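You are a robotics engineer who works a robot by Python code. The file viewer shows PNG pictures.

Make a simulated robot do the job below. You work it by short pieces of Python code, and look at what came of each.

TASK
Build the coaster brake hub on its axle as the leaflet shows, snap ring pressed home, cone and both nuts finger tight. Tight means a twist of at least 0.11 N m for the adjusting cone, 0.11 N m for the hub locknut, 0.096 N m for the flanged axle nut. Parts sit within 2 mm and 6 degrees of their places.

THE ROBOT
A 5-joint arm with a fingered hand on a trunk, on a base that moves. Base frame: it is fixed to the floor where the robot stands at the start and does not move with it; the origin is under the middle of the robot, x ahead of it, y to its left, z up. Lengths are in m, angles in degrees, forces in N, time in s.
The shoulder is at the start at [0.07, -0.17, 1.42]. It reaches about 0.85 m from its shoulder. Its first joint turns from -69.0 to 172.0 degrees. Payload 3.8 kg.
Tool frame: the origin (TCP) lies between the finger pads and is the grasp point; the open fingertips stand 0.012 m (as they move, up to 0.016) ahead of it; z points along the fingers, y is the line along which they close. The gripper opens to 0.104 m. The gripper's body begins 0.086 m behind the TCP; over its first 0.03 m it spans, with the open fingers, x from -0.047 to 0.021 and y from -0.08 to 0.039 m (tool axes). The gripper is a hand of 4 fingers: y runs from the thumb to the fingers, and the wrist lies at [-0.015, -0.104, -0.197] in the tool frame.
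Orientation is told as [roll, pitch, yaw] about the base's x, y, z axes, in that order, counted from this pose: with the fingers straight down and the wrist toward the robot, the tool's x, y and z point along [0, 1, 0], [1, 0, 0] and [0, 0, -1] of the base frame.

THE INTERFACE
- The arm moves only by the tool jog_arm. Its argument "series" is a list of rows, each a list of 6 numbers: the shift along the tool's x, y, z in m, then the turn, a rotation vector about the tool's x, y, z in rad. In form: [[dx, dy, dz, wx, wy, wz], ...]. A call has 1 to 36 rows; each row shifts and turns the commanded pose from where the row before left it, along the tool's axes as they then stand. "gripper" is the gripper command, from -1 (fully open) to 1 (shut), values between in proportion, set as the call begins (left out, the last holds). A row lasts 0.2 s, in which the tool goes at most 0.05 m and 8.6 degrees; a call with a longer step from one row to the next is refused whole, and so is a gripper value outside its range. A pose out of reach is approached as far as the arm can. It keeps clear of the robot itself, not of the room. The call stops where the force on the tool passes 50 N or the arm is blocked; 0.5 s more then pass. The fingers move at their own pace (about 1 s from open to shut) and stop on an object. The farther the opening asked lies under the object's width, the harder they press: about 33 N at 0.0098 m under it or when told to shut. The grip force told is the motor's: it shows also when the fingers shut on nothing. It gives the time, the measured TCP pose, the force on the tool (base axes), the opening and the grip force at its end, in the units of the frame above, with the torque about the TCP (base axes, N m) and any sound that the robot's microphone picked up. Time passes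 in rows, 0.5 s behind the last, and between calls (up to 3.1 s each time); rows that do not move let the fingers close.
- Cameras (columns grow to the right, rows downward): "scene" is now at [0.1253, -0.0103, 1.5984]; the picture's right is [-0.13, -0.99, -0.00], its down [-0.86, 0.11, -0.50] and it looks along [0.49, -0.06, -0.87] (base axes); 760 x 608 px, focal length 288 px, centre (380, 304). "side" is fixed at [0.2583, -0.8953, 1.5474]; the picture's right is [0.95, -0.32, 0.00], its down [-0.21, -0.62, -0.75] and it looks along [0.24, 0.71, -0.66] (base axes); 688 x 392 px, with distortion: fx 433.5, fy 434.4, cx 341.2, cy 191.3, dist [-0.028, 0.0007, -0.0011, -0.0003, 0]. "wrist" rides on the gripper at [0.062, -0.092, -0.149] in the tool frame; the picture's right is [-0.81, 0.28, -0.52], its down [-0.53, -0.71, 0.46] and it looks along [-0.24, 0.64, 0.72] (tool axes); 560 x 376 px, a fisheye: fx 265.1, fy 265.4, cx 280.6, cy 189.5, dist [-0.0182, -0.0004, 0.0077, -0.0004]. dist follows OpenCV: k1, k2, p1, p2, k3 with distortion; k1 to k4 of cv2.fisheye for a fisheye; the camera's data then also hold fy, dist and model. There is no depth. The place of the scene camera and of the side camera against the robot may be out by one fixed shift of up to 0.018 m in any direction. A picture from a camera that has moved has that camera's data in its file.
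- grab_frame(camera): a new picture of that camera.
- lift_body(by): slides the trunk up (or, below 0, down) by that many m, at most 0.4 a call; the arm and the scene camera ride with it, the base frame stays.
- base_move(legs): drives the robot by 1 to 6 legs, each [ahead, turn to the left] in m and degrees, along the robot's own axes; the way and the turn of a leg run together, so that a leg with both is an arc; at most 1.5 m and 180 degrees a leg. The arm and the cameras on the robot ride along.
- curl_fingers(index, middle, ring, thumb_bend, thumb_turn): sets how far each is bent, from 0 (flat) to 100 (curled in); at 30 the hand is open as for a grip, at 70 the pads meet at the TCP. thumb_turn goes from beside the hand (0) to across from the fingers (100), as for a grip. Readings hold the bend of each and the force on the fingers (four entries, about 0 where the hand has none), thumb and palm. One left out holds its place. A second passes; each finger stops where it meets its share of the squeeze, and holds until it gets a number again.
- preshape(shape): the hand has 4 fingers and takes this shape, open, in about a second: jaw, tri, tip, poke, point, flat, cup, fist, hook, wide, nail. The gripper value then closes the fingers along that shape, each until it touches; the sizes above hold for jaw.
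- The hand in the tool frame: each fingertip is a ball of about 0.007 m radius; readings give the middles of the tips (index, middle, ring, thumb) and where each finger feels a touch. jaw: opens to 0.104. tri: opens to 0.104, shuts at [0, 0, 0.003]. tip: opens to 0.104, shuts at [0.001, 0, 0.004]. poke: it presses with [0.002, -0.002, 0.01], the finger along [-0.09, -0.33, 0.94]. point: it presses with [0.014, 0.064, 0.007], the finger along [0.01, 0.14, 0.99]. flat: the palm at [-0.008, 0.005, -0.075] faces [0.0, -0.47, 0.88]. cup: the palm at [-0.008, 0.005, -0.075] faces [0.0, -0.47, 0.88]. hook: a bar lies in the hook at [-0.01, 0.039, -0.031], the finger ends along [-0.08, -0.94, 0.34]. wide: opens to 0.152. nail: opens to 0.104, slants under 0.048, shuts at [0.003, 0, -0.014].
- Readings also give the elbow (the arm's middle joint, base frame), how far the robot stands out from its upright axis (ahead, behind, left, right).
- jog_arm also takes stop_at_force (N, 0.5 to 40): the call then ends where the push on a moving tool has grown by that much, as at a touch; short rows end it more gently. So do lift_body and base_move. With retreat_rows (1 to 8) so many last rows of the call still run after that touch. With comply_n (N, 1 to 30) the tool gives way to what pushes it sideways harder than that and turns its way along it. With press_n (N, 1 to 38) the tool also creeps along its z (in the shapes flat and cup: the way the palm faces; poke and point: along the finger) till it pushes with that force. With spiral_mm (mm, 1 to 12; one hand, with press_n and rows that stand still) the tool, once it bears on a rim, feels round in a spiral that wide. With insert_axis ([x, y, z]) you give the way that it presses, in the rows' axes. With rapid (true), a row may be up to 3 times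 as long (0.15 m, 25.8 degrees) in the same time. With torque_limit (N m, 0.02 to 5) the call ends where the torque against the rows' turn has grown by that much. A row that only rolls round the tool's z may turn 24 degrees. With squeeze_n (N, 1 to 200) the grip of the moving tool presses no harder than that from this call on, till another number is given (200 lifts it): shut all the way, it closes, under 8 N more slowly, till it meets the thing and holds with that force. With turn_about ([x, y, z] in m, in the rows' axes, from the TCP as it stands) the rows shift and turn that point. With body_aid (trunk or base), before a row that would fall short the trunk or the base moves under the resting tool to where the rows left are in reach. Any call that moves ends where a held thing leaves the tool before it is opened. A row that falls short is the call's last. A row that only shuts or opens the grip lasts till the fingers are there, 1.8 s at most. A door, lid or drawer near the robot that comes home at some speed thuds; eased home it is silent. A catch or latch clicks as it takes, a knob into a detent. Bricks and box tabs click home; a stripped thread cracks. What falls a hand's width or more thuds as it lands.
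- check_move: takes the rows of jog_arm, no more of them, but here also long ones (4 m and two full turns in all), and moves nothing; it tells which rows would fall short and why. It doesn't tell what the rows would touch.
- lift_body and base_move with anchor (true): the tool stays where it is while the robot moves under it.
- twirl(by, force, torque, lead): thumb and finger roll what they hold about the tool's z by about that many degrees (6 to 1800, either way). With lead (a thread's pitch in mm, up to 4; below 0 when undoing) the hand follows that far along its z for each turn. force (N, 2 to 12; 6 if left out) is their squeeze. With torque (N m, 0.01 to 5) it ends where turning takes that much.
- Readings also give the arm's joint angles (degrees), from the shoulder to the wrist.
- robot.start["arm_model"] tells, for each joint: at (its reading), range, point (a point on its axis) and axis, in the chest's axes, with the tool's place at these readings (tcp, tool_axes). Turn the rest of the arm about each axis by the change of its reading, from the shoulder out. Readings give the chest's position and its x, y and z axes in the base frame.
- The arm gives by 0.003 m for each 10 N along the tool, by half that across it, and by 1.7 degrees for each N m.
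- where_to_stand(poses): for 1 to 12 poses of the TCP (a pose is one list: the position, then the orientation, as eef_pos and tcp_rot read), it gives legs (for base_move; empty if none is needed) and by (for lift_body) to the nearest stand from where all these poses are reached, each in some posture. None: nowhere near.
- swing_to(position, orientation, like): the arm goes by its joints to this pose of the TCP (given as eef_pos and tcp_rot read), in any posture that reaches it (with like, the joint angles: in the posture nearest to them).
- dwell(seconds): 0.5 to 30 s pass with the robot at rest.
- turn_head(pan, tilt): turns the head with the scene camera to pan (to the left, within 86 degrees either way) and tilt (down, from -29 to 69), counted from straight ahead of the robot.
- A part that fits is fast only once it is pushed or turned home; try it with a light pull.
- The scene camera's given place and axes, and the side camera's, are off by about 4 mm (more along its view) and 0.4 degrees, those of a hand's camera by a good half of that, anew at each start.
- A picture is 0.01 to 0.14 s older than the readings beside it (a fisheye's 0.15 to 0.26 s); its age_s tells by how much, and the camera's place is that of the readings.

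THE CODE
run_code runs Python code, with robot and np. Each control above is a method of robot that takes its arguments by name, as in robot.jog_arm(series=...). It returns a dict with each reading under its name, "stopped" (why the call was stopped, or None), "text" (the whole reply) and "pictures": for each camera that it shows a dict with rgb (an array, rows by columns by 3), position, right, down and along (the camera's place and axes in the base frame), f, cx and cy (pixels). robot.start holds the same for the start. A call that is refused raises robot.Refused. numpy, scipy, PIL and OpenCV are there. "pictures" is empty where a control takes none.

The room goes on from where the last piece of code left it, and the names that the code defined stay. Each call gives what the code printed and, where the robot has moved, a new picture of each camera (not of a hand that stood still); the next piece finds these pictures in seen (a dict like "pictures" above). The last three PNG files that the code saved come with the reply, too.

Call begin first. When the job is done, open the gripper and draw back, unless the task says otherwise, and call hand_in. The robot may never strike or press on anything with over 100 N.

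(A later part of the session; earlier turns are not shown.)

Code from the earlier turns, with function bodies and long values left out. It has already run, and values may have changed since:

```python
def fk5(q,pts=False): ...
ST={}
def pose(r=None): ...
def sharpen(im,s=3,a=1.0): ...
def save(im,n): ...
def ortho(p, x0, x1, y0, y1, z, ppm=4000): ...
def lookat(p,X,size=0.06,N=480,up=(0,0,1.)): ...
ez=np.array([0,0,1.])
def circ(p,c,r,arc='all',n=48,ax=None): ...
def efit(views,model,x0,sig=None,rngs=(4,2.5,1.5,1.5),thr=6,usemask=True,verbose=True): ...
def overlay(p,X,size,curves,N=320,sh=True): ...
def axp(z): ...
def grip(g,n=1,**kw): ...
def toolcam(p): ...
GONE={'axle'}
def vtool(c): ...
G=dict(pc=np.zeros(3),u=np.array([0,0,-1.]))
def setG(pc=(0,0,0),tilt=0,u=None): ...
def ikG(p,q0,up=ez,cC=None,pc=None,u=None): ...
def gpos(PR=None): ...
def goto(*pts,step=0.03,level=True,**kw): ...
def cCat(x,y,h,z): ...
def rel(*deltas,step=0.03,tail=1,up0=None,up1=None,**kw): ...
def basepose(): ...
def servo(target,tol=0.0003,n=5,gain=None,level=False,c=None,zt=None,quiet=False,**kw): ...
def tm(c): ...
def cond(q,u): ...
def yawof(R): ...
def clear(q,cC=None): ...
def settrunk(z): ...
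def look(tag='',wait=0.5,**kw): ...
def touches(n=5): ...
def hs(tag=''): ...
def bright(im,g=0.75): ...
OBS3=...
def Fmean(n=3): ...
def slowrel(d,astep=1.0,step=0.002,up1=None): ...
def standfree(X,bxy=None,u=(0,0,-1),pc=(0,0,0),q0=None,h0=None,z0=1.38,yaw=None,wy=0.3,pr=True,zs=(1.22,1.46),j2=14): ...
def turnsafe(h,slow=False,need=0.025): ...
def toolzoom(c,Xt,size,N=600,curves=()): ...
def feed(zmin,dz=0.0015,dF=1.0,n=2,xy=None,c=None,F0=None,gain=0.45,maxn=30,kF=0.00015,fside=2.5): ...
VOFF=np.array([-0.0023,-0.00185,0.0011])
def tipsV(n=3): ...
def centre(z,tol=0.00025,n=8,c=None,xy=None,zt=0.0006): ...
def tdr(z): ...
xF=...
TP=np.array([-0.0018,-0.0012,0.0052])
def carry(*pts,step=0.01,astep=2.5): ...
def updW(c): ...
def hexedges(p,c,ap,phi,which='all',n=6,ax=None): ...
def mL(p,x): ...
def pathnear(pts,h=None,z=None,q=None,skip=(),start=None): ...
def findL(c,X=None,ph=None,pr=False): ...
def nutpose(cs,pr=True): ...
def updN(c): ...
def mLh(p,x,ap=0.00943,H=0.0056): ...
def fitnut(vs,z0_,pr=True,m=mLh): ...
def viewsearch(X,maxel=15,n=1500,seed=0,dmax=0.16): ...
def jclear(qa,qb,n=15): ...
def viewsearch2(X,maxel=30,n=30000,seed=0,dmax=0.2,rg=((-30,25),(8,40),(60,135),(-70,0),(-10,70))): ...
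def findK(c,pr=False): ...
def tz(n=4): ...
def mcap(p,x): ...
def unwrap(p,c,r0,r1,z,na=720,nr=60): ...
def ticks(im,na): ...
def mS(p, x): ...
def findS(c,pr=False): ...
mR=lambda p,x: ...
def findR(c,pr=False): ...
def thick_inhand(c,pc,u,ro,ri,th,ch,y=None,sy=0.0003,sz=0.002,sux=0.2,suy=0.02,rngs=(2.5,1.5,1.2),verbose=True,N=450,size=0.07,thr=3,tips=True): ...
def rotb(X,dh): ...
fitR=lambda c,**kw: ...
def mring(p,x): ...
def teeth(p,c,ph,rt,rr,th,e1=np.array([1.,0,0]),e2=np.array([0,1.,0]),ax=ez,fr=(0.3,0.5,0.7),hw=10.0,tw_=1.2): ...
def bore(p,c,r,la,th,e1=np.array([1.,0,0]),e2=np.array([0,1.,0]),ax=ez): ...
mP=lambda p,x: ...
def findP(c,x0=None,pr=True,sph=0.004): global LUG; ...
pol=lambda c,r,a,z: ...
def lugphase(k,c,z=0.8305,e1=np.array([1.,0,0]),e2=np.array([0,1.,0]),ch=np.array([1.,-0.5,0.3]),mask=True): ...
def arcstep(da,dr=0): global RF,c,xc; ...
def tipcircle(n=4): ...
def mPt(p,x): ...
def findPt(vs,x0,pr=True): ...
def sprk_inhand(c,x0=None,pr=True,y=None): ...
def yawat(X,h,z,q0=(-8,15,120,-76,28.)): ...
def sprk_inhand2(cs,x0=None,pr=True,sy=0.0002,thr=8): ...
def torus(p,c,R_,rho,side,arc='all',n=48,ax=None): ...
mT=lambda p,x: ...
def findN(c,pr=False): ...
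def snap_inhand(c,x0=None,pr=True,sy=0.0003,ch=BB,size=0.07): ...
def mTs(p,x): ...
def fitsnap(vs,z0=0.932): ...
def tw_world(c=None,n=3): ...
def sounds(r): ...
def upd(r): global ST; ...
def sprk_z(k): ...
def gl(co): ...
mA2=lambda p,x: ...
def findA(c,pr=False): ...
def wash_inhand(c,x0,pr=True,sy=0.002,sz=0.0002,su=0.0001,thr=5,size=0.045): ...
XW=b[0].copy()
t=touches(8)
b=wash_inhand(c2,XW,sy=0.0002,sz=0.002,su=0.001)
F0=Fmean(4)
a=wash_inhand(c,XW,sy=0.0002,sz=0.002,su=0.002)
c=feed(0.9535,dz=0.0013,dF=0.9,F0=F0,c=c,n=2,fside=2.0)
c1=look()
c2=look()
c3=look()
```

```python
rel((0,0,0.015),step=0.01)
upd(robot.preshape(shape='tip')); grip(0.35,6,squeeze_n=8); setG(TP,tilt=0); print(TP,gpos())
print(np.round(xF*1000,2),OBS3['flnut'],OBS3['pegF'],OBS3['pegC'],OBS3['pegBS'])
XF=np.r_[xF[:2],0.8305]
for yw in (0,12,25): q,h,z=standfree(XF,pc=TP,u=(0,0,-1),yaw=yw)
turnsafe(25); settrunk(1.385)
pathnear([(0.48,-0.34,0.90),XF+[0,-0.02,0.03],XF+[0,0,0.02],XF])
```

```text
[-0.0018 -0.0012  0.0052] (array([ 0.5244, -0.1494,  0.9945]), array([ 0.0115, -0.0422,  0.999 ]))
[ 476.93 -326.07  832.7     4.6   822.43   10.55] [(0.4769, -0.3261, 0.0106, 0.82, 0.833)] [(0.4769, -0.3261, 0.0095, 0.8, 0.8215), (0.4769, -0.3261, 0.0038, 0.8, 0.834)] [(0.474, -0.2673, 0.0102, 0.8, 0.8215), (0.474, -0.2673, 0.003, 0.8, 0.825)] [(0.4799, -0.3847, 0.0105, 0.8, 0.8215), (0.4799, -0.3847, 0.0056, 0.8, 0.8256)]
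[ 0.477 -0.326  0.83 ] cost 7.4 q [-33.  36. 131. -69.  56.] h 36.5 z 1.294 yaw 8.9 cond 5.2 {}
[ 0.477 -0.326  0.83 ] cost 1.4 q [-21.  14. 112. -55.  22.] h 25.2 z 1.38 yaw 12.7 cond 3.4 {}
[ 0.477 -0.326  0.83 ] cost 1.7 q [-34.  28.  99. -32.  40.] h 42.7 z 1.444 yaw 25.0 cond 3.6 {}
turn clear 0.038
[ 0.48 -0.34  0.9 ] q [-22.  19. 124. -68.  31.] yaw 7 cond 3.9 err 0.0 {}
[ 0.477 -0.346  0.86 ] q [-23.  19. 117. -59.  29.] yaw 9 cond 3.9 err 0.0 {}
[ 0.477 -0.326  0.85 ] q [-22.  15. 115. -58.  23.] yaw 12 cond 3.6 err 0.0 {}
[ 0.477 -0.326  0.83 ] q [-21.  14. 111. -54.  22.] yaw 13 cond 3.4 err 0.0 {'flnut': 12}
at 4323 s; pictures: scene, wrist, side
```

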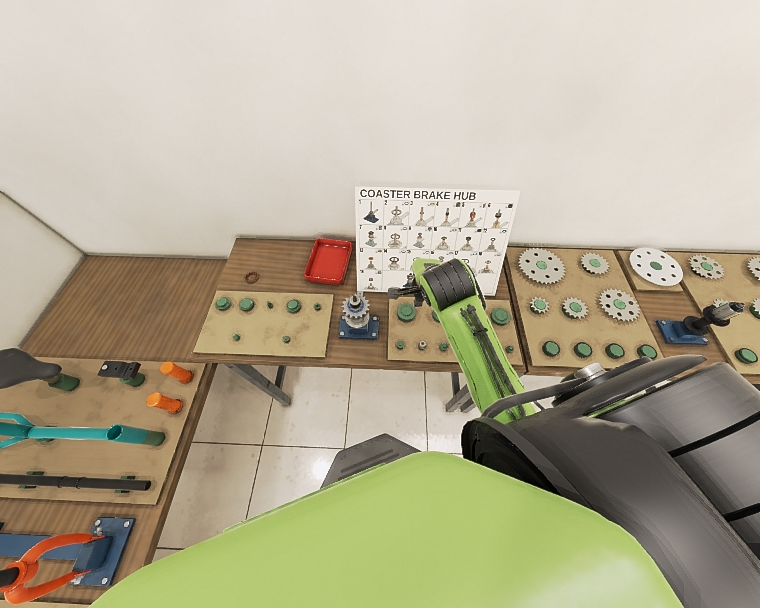

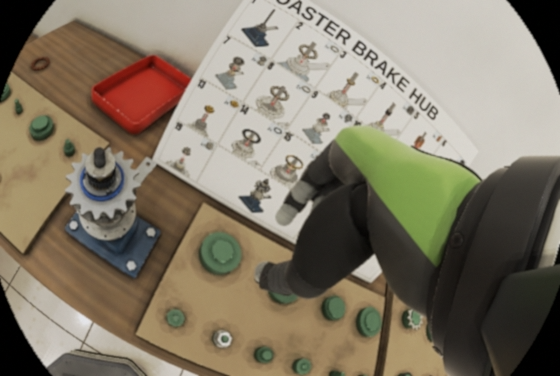

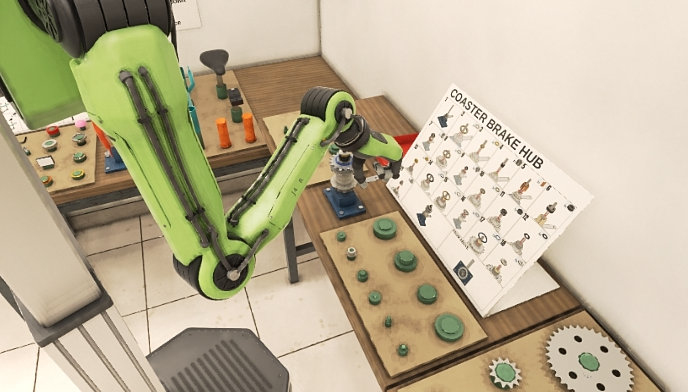

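```python
VF=[]
for X in [(0.51,-0.345,0.89),(0.50,-0.35,0.855),(0.47,-0.345,0.85),(0.477,-0.328,0.85)]:
    goto(X,step=0.02); VF.append(look())
save(np.hstack([sharpen(bright(lookat(k,XF-[0,0,0.002],0.04,400)),3) for k in VF]),'a.png')
save(np.hstack([sharpen(ortho(k,XF[0]-.015,XF[0]+.015,XF[1]-.015,XF[1]+.015,0.8327,13333),4)[:399,:399] for k in VF]),'b.png')
save(np.hstack([sharpen(bright(lookat(k,axp(0.945),0.08,400),0.7),3) for k in VF]),'c.png')
```

```text
loc n=138+0 med=0.26 w=[-0.1  1.9  0.8  0.8  1.3 -0.3] sdTCP=[0.08 0.09 0.16]
 loc n=120+5 med=0.29 w=[-0.2  0.1  0.6 -0.9  3.2  0.4] sdTCP=[0.07 0.08 0.16]
 loc n=120+8 med=0.30 w=[-1.7  0.8  0.9 -0.1  3.1  0.1] sdTCP=[0.08 0.13 0.2 ]
 loc n=131+13 med=0.31 w=[-0.1  1.7  0.9 -0.7  1.7 -0.1] sdTCP=[0.07 0.09 0.17]
at 4329 s; pictures: scene, wrist, side, a.png, b.png, c.png
```

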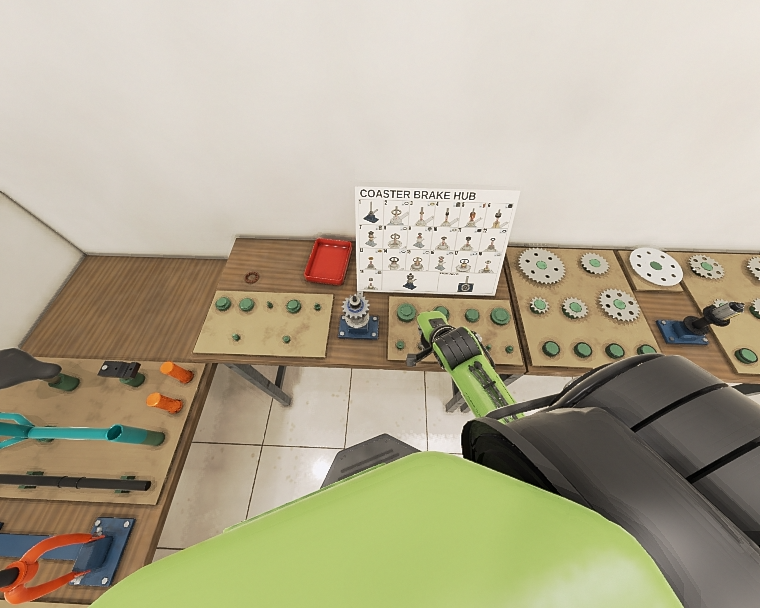

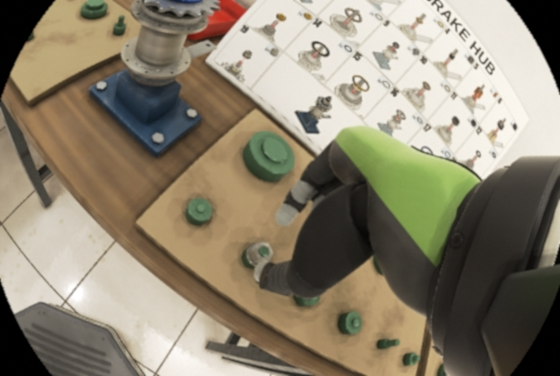

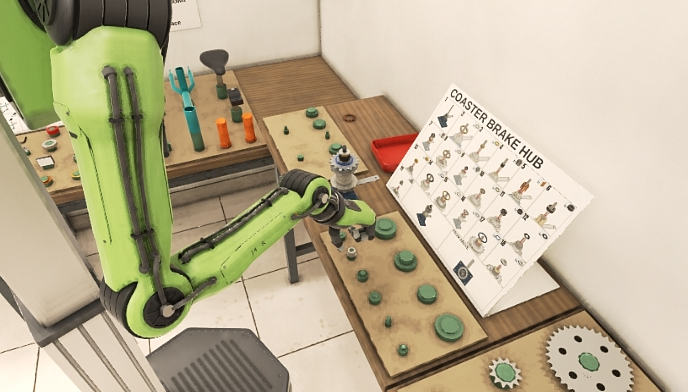

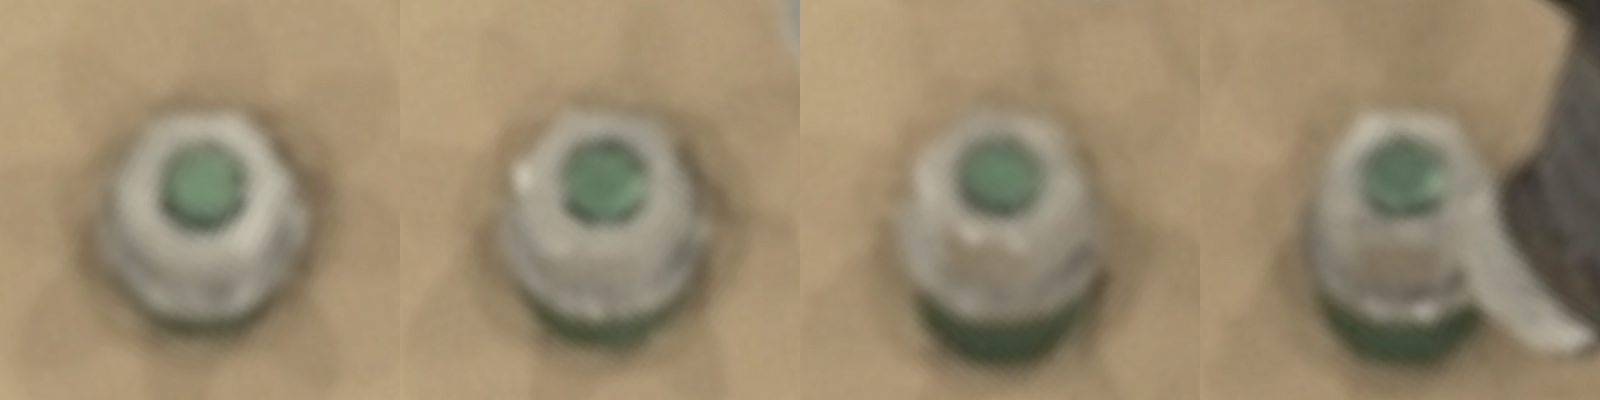

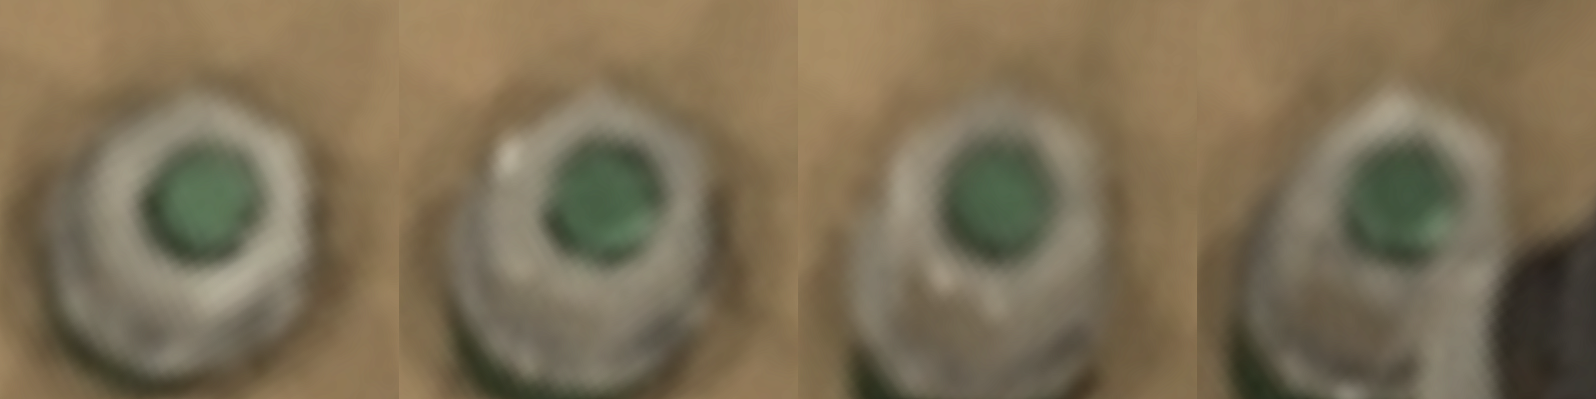

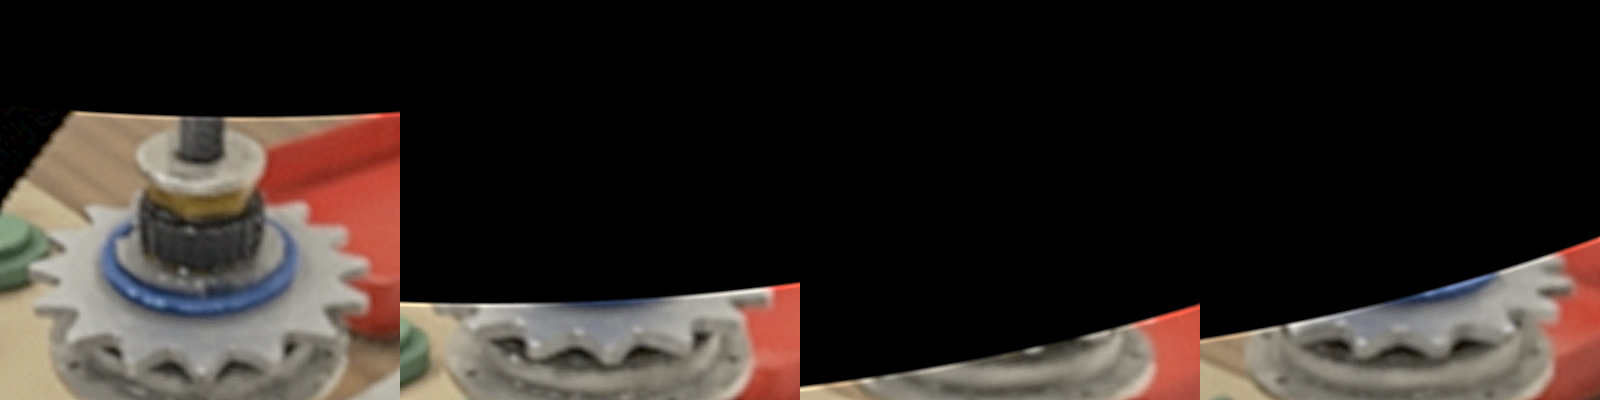

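```python
def mFh(p,x,ap=0.0075):
    c0=x[:3]; X,T,O=hexedges(p,c0,ap+x[4],x[3]*100,n=6); d=p['position']-c0; far=O@d<0.0
    return [((X[far],T[far],O[far]),np.array([0.4,0,-0.9])),(circ(p,c0,x[5],'all'),np.array([0.7,0,0.3])),(circ(p,np.r_[x[:2],x[6]],x[7],(-75,75)),np.array([-0.5,0,-0.5]))]
xFh=efit([tm(k) for k in VF[:3]],mFh,[xF[0],xF[1],0.8327,np.radians(31)/100,0,0.0046,0.8224,0.0105],sig=[.001,.001,.001,.002,.0005,.0003,.001,.0004],rngs=(2,1.5,1.2),thr=2.5)
print('flat',np.degrees(xFh[3]*100))
save(np.hstack([bright(overlay(k,XF-[0,0,0.002],0.035,[cv[0] for cv,ch in mFh(k,xFh)],400)) for k in VF]),'a.png')
bx,by,bh=basepose()
for h,z in ((43,1.44),(46,1.44),(46,1.46),(49,1.45)):
    cC=cCat(bx,by,h,z); q,e=ikG(XF,np.array([-34,28,99,-32,40.]),cC=cC); print(h,z,np.round(q),round(e,4),round(cond(q,G['u']),1),'yaw',round(yawof(cC[1]@fk5(q)[1]),1),{k:round(v,3) for k,v in clear(q,cC).items()},'| axle',yawat(axp(0.963),h,z))
```

```text
fit [ 476.55 -326.24  833.2     5.38    0.03    4.74  822.35   10.22] sd [0.09 0.04 0.2  0.21 0.05 0.03 0.29 0.09] n 258/258 med 0.13px
flat 30.811396207513926
43 1.44 [-34.  29. 100. -33.  41.] 0.0 3.6 yaw 25.3 {'axle': np.float64(0.137), 'table': np.float64(0.005), 'left': np.float64(0.548), 'fork': np.float64(0.678), 'leaf': np.float64(0.142), 'wall': np.float64(0.312)} | axle (np.float64(26.78), array([ -9.,  14., 117., -73.,  23.]), np.float64(0.0), np.float64(3.4))
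46 1.44 [-38.  32. 100. -29.  44.] 0.0 3.6 yaw 29.2 {'axle': np.float64(0.135), 'table': np.float64(0.005), 'left': np.float64(0.555), 'fork': np.float64(0.684), 'leaf': np.float64(0.143), 'wall': np.float64(0.314)} | axle (np.float64(25.34), array([-11.,  18., 118., -73.,  29.]), np.float64(0.0), np.float64(3.6))
46 1.46 [-35.  29.  95. -26.  41.] 0.0 3.6 yaw 28.8 {'axle': np.float64(0.135), 'table': np.float64(0.005), 'left': np.float64(0.555), 'fork': np.float64(0.683), 'leaf': np.float64(0.143), 'wall': np.float64(0.314)} | axle (np.float64(26.51), array([-12.,  17., 115., -69.,  28.]), np.float64(0.0), np.float64(3.5))
49 1.45 [-40.  33.  97. -24.  44.] 0.0 3.5 yaw 33.5 {'axle': np.float64(0.132), 'table': np.float64(0.005), 'left': np.float64(0.558), 'fork': np.float64(0.691), 'leaf': np.float64(0.145), 'wall': np.float64(0.312)} | axle (np.float64(24.69), array([-14.,  21., 118., -71.,  36.]), np.float64(0.0), np.float64(3.7))
at 4329 s; pictures: a.png
```

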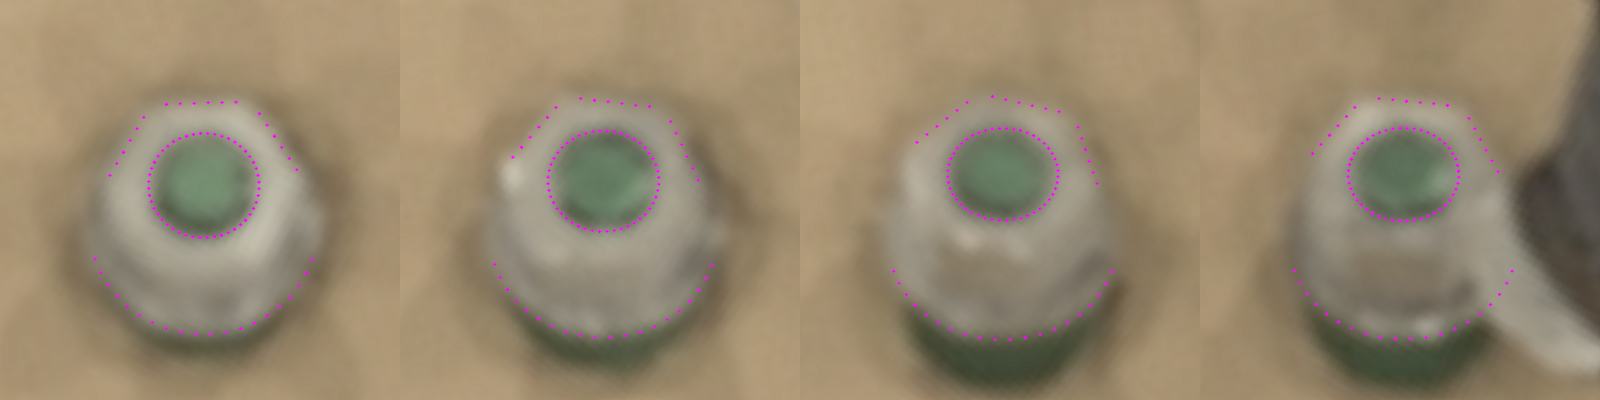

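```python
XF=np.r_[xFh[:2],0.8305]
goto((0.47,-0.36,0.96),step=0.02); settrunk(1.44); print(gpos())
turnsafe(47); print(gpos(),basepose())
pathnear([(0.47,-0.27,1.0),(0.475,-0.32,0.92),XF+[0,0,0.025],XF])
```

```text
(array([ 0.4703, -0.361 ,  1.0116]), array([-0.0017,  0.0017,  1.    ]))
turn clear 0.068
(array([ 0.4761, -0.195 ,  1.0123]), array([-0.0013,  0.0032,  1.    ])) (np.float64(0.0452), np.float64(-0.264), np.float64(47.273445727965345))
[ 0.47 -0.27  1.  ] q [-41.  48. 138. -69.  68.] yaw 20 cond 11.1 err 0.0 {}
[ 0.475 -0.32   0.92 ] q [-52.  55. 118. -30.  57.] yaw 44 cond 1106.7 err 0.0014 {}
[ 0.477 -0.326  0.856] q [-42.  37. 106. -30.  48.] yaw 33 cond 12.4 err 0.0 {}
[ 0.477 -0.326  0.83 ] q [-39.  33. 100. -28.  45.] yaw 31 cond 4.0 err 0.0 {'flnut': 12}
at 4334 s; pictures: scene, wrist, side
```

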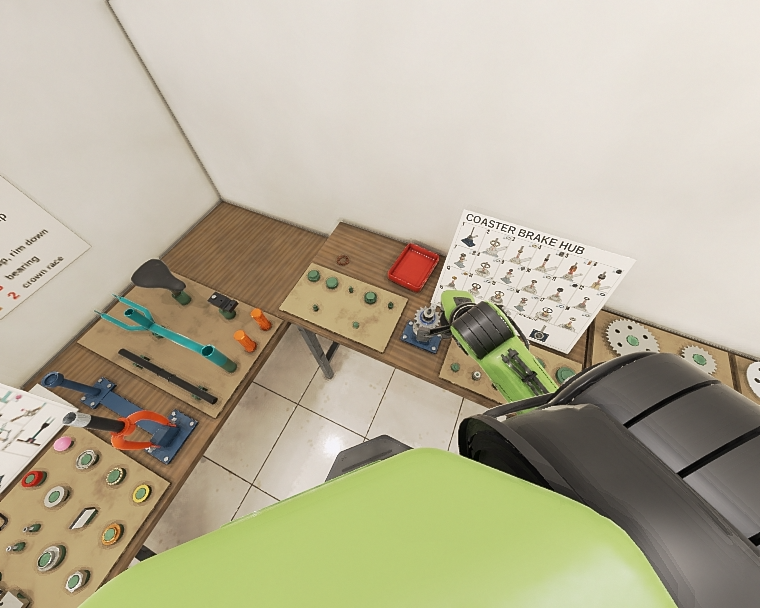

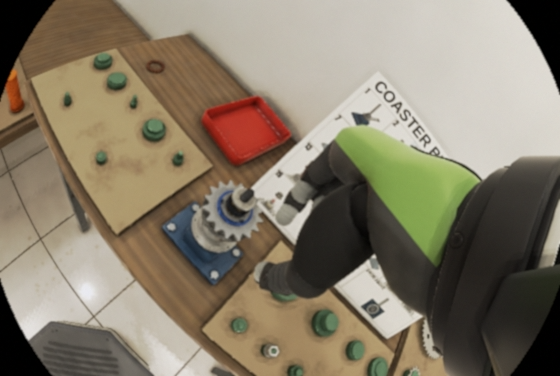

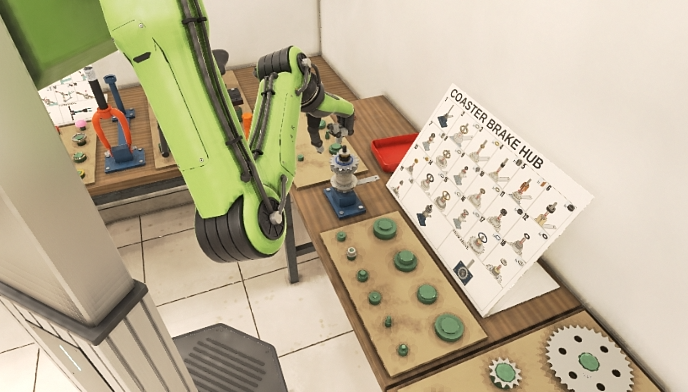

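```python
PTH=[(0.52,-0.235,1.005),(0.545,-0.28,0.93),(0.52,-0.305,0.865),tuple(XF+[0,0,0.019])]
pathnear(PTH+[XF]); print()
pathnear(PTH[::-1][1:]+[axp(0.995),axp(0.96)],q=np.array([-41,35,104,-29,47.]),start=XF+[0,0,0.019])
```

```text
[ 0.52  -0.235  1.005] q [-22.  35. 132. -86.  63.] yaw 5 cond 5.1 err 0.0 {}
[ 0.545 -0.28   0.93 ] q [-29.  39. 117. -65.  67.] yaw 7 cond 5.3 err 0.0 {}
[ 0.52  -0.305  0.865] q [-34.  37. 105. -41.  55.] yaw 22 cond 5.3 err 0.0 {}
[ 0.477 -0.326  0.85 ] q [-42.  36. 105. -30.  47.] yaw 32 cond 4.1 err 0.0 {}
[ 0.477 -0.326  0.83 ] q [-39.  33. 100. -28.  45.] yaw 31 cond 3.8 err 0.0 {'flnut': 12}

[ 0.52  -0.305  0.865] q [-34.  37. 105. -41.  55.] yaw 22 cond 4.1 err 0.0 {}
[ 0.545 -0.28   0.93 ] q [-29.  39. 117. -65.  67.] yaw 7 cond 5.3 err 0.0 {}
[ 0.52  -0.235  1.005] q [-22.  35. 132. -86.  63.] yaw 5 cond 5.3 err 0.0 {}
[ 0.523 -0.148  0.995] q [-11.  20. 124. -81.  35.] yaw 22 cond 5.1 err 0.0 {}
[ 0.523 -0.148  0.96 ] q [-12.  19. 119. -73.  32.] yaw 25 cond 3.8 err 0.0 {'stand': 10, 'arm-axle': 10}
at 4334 s; pictures: none, as the robot has not moved
```

```python
goto(*PTH,step=0.02)
def findF(c,pr=False): return efit([tm(c)],mFh,xFh,sig=[.0015,.0015,.0001,.002,.0001,.0001,.0001,.0001],rngs=(2,1.5,1.2),thr=2.5,verbose=pr)
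grip(0.42,4); T=tipsV(3); print(ST['opening'],np.round(T[[0,3]]*1000,1))
grip(0.7,5); T=tipsV(4); print(ST['opening'],np.round(T[[0,3]]*1000,1))
grip(0.42,5)
c=servo(XF+[0,0,0.012],tol=0.0006,n=3,level=True); findF(c,True); print(yawof(vtool(c)[1]))
rel((0,0,-0.011),step=0.002,stop_at_force=2)
c=servo(XF,tol=0.0004,zt=0.0004,n=6); findF(c,True); hs()
save(bright(overlay(c,XF,0.05,[cv[0] for cv,ch in mFh(c,xFh)],500)),'a.png')
```

```text
0.0319 [[ -2.4  19.8   5.5]
 [ -2.  -24.2   4.2]]
0.0147 [[ -2.   13.4   4.8]
 [ -2.6 -18.4   4.1]]
  servo 0: err mm [ 1.65 -2.73 -9.84] tilt deg [ 0.1  -0.19] n 85 F [-0.3, -0.2, 0.2] 
  servo 1: err mm [ 0.65 -0.68  0.1 ] tilt deg [ 0.24 -0.16] n 93 F [0.1, -0.1, 0.5] 
  servo 2: err mm [ 0.37 -0.49  0.14] tilt deg [ 0.2  -0.13] n 95 F [0.1, 0.3, -0.1] 
  servo 3: err mm [ 0.18 -0.41  0.25] tilt deg [ 0.2  -0.14] n 95 F [-0.3, 0.0, 0.2] 
  fit [ 476.55 -326.17  833.22    6.63    0.03    4.76  822.33   10.28] sd [0.08 0.06 0.09 0.43 0.07 0.05 0.1  0.08] n 72/86 med 0.12px
31.827861699296765
  servo 0: err mm [-0.59 -0.57 -0.7 ] tilt deg [ 0.07 -0.13] n 95 F [-0.4, 0.5, 0.0] 
  servo 1: err mm [ 0.17  0.11 -0.65] tilt deg [ 0.16 -0.13] n 96 F [0.0, 0.0, 0.1] 
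  servo 2: err mm [ 0.38 -0.38 -0.86] tilt deg [ 0.22 -0.13] n 93 F [0.1, -0.3, 0.6] 
  servo 3: err mm [ 0.22 -0.58  0.48] tilt deg [ 0.16 -0.12] n 95 F [0.3, 0.5, -0.5] 
  servo 4: err mm [-0.47  0.75 -0.06] tilt deg [ 0.19 -0.14] n 94 F [-0.3, -0.3, -0.4] 
  servo 5: err mm [-0.21 -0.13  0.19] tilt deg [ 0.16 -0.16] n 94 F [-1.0, -0.2, -0.8] 
  fit [ 476.69 -326.7   833.19    5.63    0.05    4.82  822.36   10.21] sd [0.08 0.06 0.09 0.33 0.06 0.05 0.09 0.08] n 59/86 med 0.09px
 open 0.0273 ff 0.0 0.0 touch [None, None] q [-40.  34. 100. -27.  45.]
at 4357 s; pictures: scene, wrist, side, a.png
```

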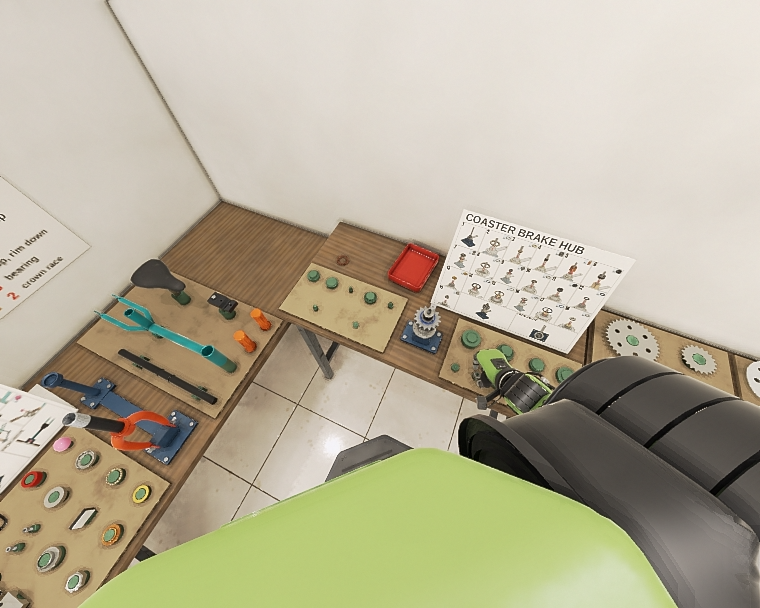

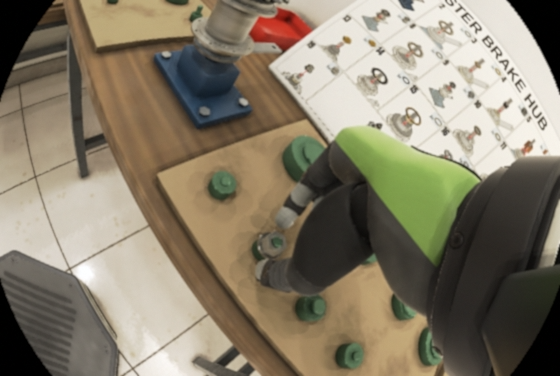

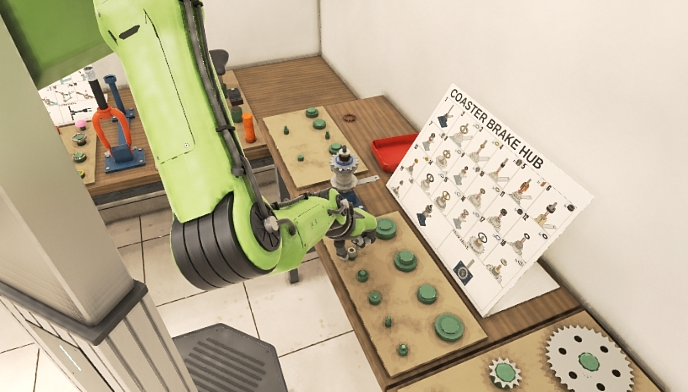

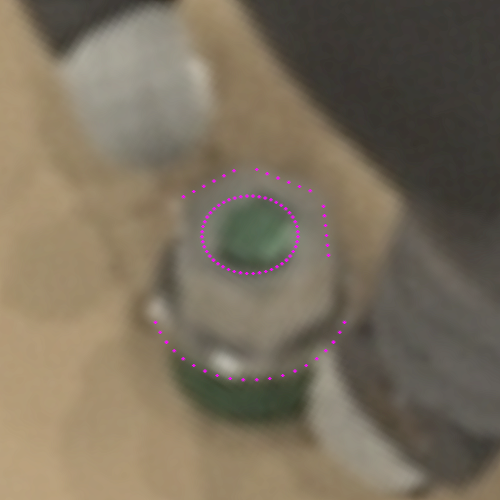

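```python
F00=Fmean(3)
grip(0.55,4); hs()
grip(1.0,8,squeeze_n=8); hs(); t=touches(6); print(t,Fmean(3)-F00)
c=look(); x=findF(c,True); Pv,Rv=vtool(c)
for k in t[:2]:
    if k is not None: w=Pv+Rv@(k/1000+VOFF); print('contact z',round(w[2]*1000,2),'r',round(np.linalg.norm(w[:2]-xFh[:2])*1000,2))
print('nut top in tool',np.round(Rv.T@(np.r_[x[:2],0.8331]-Pv)*1000,2),'up',Rv.T@ez)
save(bright(overlay(c,XF,0.05,[cv[0] for cv,ch in mFh(c,x)],500)),'a.png')
```

```text
open 0.0261 ff 0.1 0.0 touch [None, None] q [-40.  34. 100. -27.  45.]
 open 0.0138 ff 6.6 6.5 touch [[1.6, 6.9, 3.1], [0.0, -8.0, 2.1]] q [-40.  34. 100. -27.  45.]
(array([0.8, 7. , 2.7]), array([ 0.2, -8. ,  3. ]), array([-0.2,  0.3,  0.1])) [0.16   0.3133 0.0067]
 loc n=94+7 med=0.29 w=[-1.5  2.1  1.1  1.8  2.7  1. ] sdTCP=[0.11 0.17 0.24]
  fit [ 475.99 -327.21  833.23    5.29    0.06    4.83  822.33   10.28] sd [0.13 0.14 0.09 0.54 0.08 0.07 0.1  0.08] n 34/86 med 0.13px
contact z 831.71 r 6.56
contact z 831.42 r 8.46
nut top in tool [-2.39 -2.38  2.41] up [ 0.0036 -0.0011 -0.9999]
at 4368 s; pictures: scene, wrist, side, a.png
```

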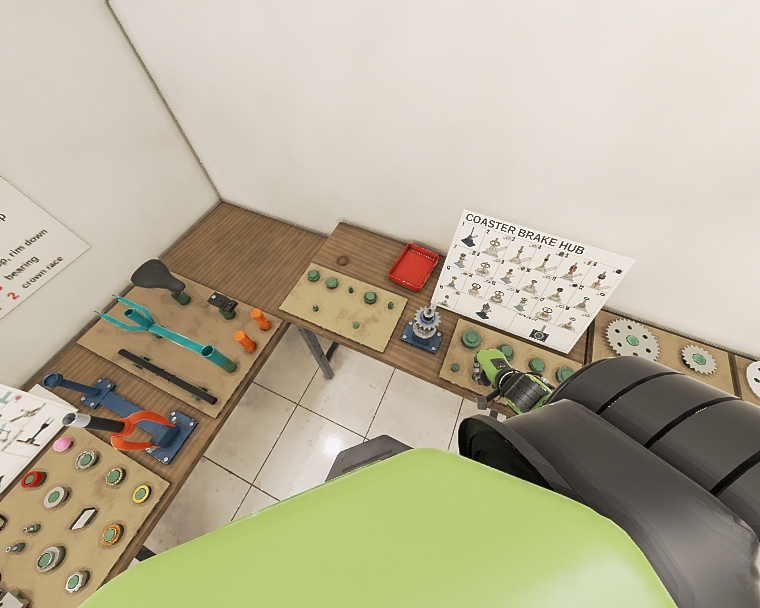

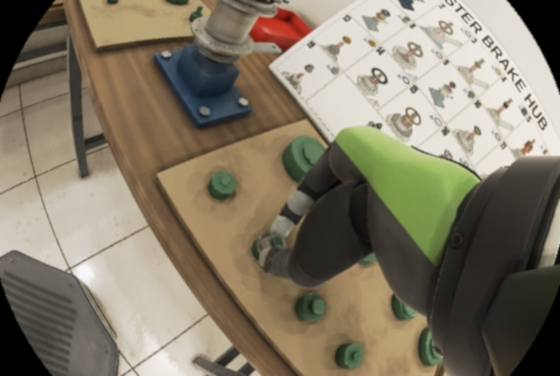

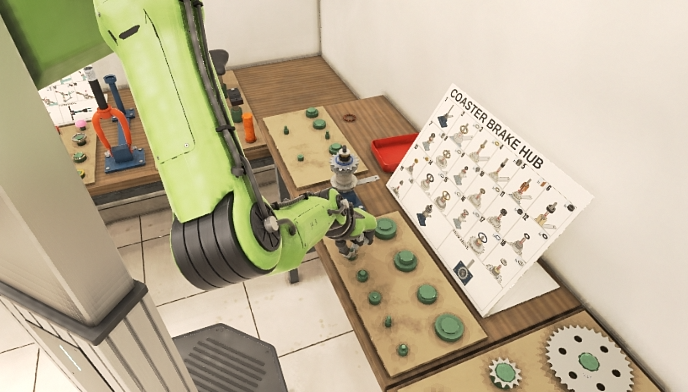

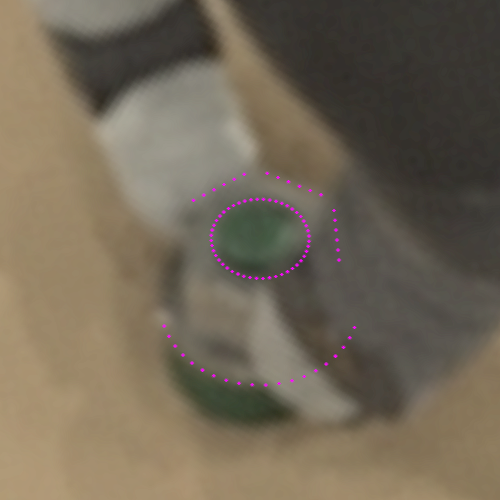

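```python
grip(0.45,5); c=look(verbose=False); x=findF(c,True)
setG((-0.002,-0.0022,0.004),tilt=0)
c=servo(np.r_[xFh[:2]*0.5+x[:2]*0.5,0.8304],tol=0.0005,zt=0.0003,n=7,c=c)
F00=Fmean(3)
grip(0.58,4); grip(1.0,8,squeeze_n=8); hs(); t=touches(6); print(t,Fmean(3)-F00)
c=look(); x=findF(c,True); Pv,Rv=vtool(c)
for k in t[:2]:
    if k is not None: w=Pv+Rv@(k/1000+VOFF); print('contact z',round(w[2]*1000,2),'r',round(np.linalg.norm(w[:2]-x[:2])*1000,2))
NT=Rv.T@(np.r_[x[:2],0.8331]-Pv); print('nut top in tool',np.round(NT*1000,2),'up',Rv.T@ez,'flat vs pinch',np.degrees(x[3]*100)-yawof(Rv))
save(bright(overlay(c,XF,0.05,[cv[0] for cv,ch in mFh(c,x)],500)),'a.png'); cF0=c
```

```text
fit [ 476.01 -327.24  833.19    5.08    0.06    4.69  822.35   10.21] sd [0.08 0.08 0.09 0.34 0.07 0.05 0.09 0.08] n 69/86 med 0.23px
  servo 0: err mm [ 0.32  0.13 -1.13] tilt deg [ 0.16 -0.15] n 94 F [-0.1, -0.2, 0.4] 
  servo 1: err mm [0.16 0.21 0.17] tilt deg [ 0.13 -0.15] n 96 F [-1.4, 0.2, -0.7] 
 open 0.0115 ff 7.1 7.1 touch [[0.8, 6.8, 4.0], [-0.4, -8.4, 3.1]] q [-39.  34. 100. -27.  45.]
(array([1.1, 7.3, 4. ]), array([ 0.6, -8.2,  3. ]), array([ 0.1,  0.4, -0.1])) [0.2967 0.2667 0.33  ]
 loc n=97+8 med=0.30 w=[-1.2  2.5  1.2 -0.2  1.8  0.6] sdTCP=[0.12 0.18 0.23]
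  fit [ 476.11 -327.06  833.23    5.76   -0.04    4.88  822.33   10.27] sd [0.17 0.17 0.09 0.6  0.09 0.08 0.1  0.08] n 24/86 med 0.16px
contact z 829.21 r 8.08
contact z 830.21 r 7.56
nut top in tool [-2.46 -2.53  1.2 ] up [ 0.0031 -0.0005 -0.9999] flat vs pinch 1.6649059992228779
at 4382 s; pictures: scene, wrist, side, a.png
```

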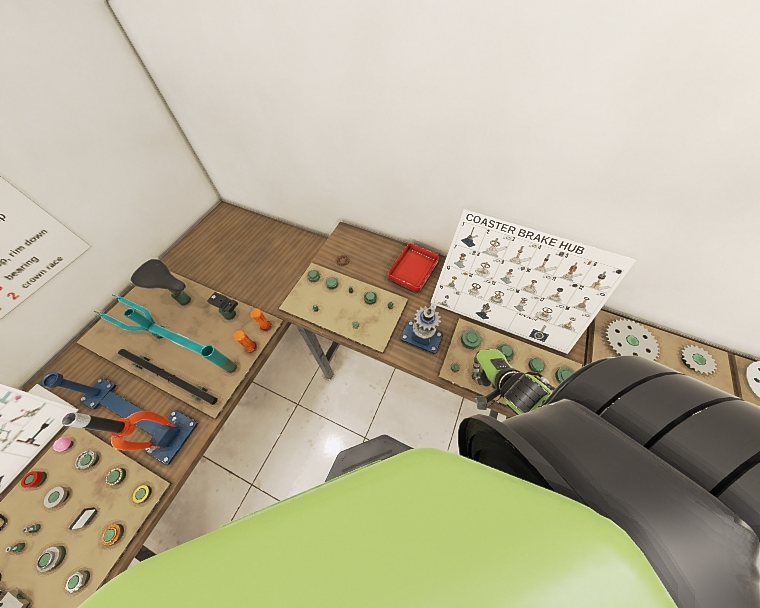

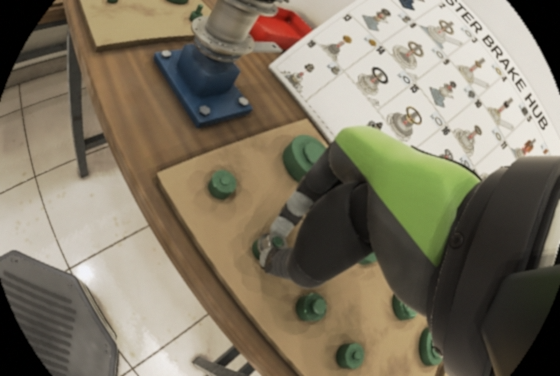

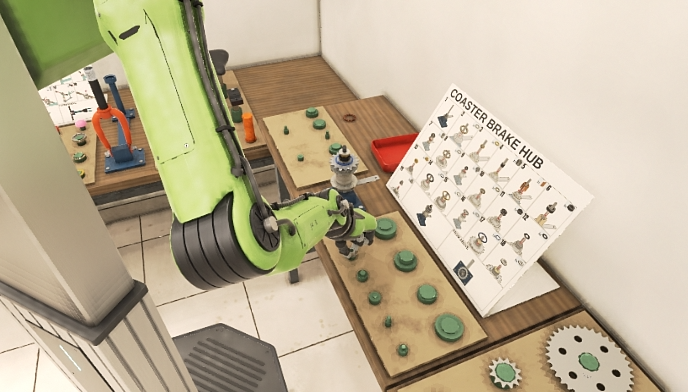

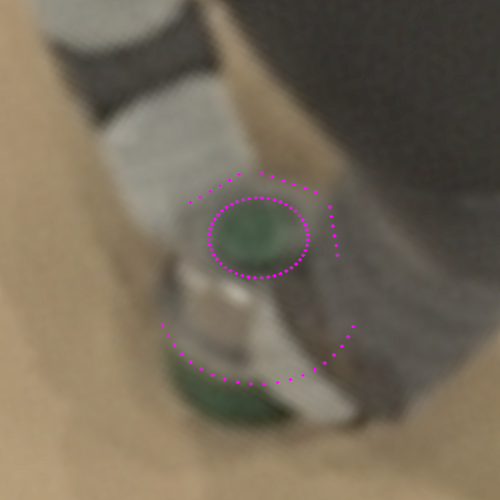

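```python
setG((-0.0024,-0.0024,0.0012),u=(0.003,0,-1)); GONE.add('flnut')
XPIN=np.array([0.4766,-0.32625]); F0=Fmean(3)
for i in range(8):
    p,up=gpos(vtool(c))
    if p[2]>0.8455: break
    e=(XPIN-p[:2])*0.6; rel((e[0],e[1],0.002),step=0.001); F=Fmean(1)-F0; c=look(wait=0,verbose=False); p,up=gpos(vtool(c))
    print(round(p[2]*1000,1),np.round((p[:2]-XPIN)*1000,2),np.round(F,2),ST['finger forces'][0],ST['finger forces'][4],ST['opening'])
rel((0,0,0.003),step=0.001); c=look(verbose=False); t=touches(5); print(t); cF1=c
def flcurves(c,top,u,ph=0):
    tc=toolcam(c); u=np.array(u,float); u/=np.linalg.norm(u); e2=np.array([0,1.,0])-u*u[1]; e2/=np.linalg.norm(e2); e1=np.cross(u,e2); H=[]
    for k in range(6):
        a=np.radians(ph+60*k); o=np.cos(a)*e2+np.sin(a)*e1; H.append(top+0.0075*o+np.linspace(-0.55,0.55,5)[:,None]*0.0075*np.cross(u,o))
    return [np.vstack(H),circ(tc,top,0.0047,'all',24,u)[0],circ(tc,top-0.0108*u,0.0103,(-100,100),40,u)[0]]
cv=flcurves(c,G['pc'],G['u'])
save(np.hstack([toolzoom(k,G['pc']+[0,0,0.004],0.04,500,cc_) for k,cc_ in ((cF0,cv),(c,cv),(c,[]))]),'a.png')
```

```text
835.3 [-0.27 -0.52] [-0.91 -0.2   0.09] 7.5 7.4 0.0118
837.8 [-0.44  0.25] [-0.27 -0.09 -0.14] 7.4 7.4 0.0118
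839.0 [-0.12  0.16] [-0.34 -0.37 -0.01] 7.4 7.3 0.0118
841.0 [ 0.3 -0.4] [-1.13  0.26 -0.09] 7.4 7.4 0.0118
843.6 [-0.48  0.07] [-0.54 -0.17 -0.13] 7.4 7.4 0.0118
845.4 [ 0.12 -0.32] [-0.33 -0.03  0.14] 7.4 7.3 0.0118
849.0 [ 0.55 -0.21] [-0.55 -0.23  0.13] 7.5 7.3 0.0118
(array([-0.1,  7.2,  3.9]), array([ 0.2, -8.1,  3.1]), array([0. , 0. , 0.2]))
at 4397 s; pictures: scene, wrist, side, a.png
```

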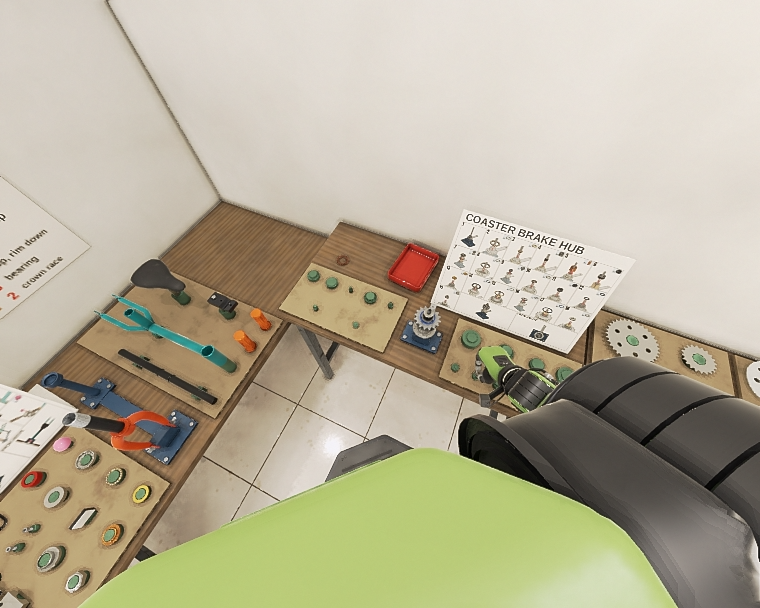

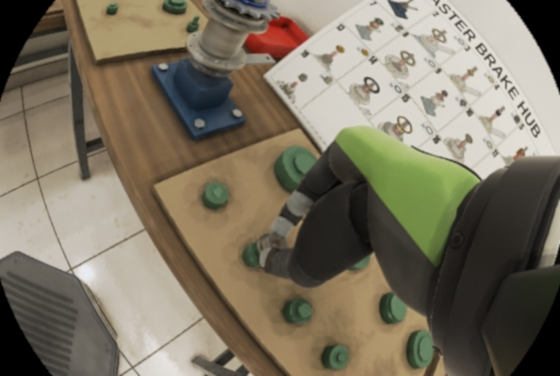

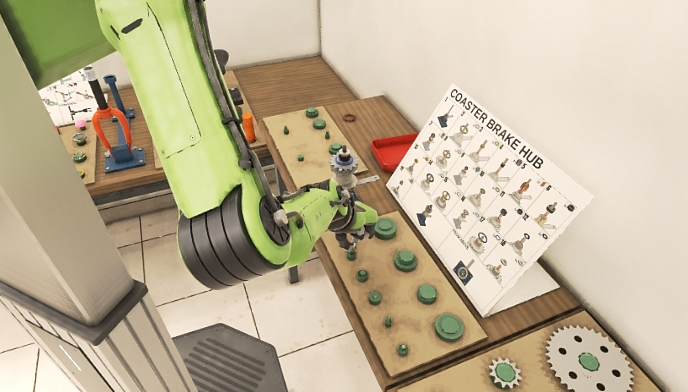

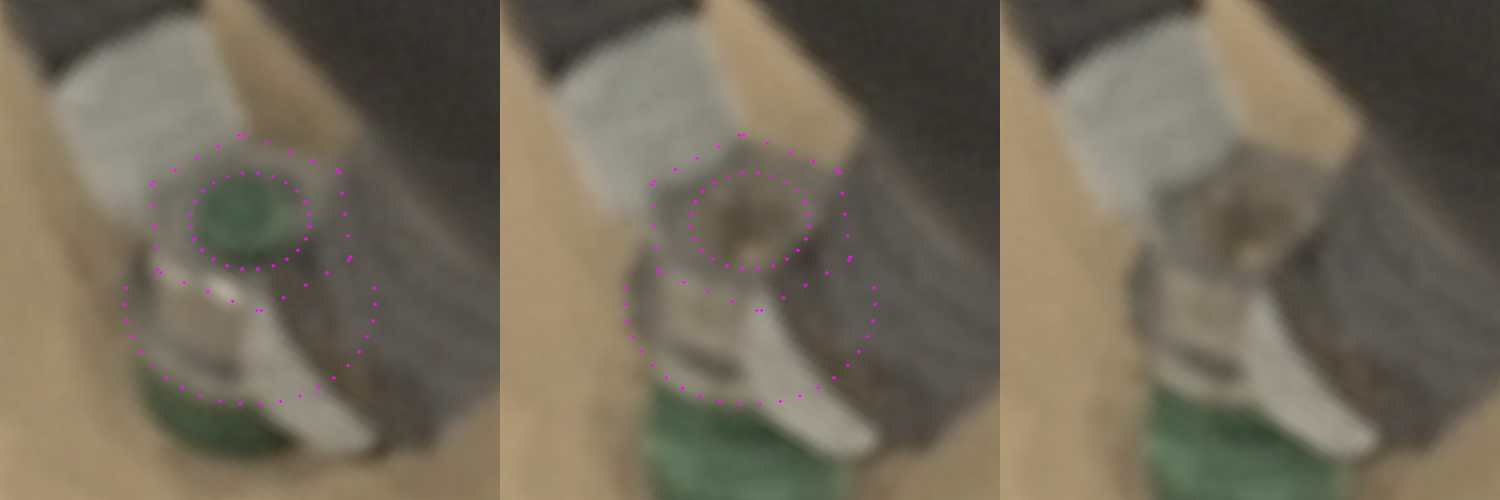

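```python
print(G)
print(pose())
```

```text
{'pc': array([-0.0024, -0.0024,  0.0012]), 'u': array([ 0.003,  0.   , -1.   ])}
(array([ 0.4796, -0.3261,  0.8515]), array([[-0.524 ,  0.8517, -0.0009],
       [ 0.8517,  0.524 ,  0.0015],
       [ 0.0017,  0.    , -1.    ]]))
at 4397 s; pictures: none, as the robot has not moved
```

```python
r=carry((0.485,-0.3225,0.862),(0.52,-0.305,0.878),step=0.004,astep=1.5); hs('1'); print(gpos(), ST['ft_force'], r['stopped'])
r=carry((0.545,-0.28,0.93),step=0.006,astep=1.5); hs('2'); print(gpos(), ST['ft_force'], r['stopped'])
```

```text
1 open 0.0118 ff 7.3 7.4 touch [[-0.6, 7.9, 3.6], [-0.2, -7.5, 2.7]] q [-35.  38. 107. -43.  57.]
(array([ 0.5193, -0.3057,  0.8778]), array([-0.0008, -0.0027,  1.    ])) [0.1, 0.2, 0.3] None
2 open 0.0125 ff 7.7 7.7 touch [[1.4, 6.9, 3.6], [-0.7, -7.7, 2.9]] q [-28.  39. 116. -64.  66.]
(array([ 0.5445, -0.2774,  0.9286]), array([ 0.0018, -0.0003,  1.    ])) [0.2, 1.0, -0.1] None
at 4403 s; pictures: scene, wrist, side
```

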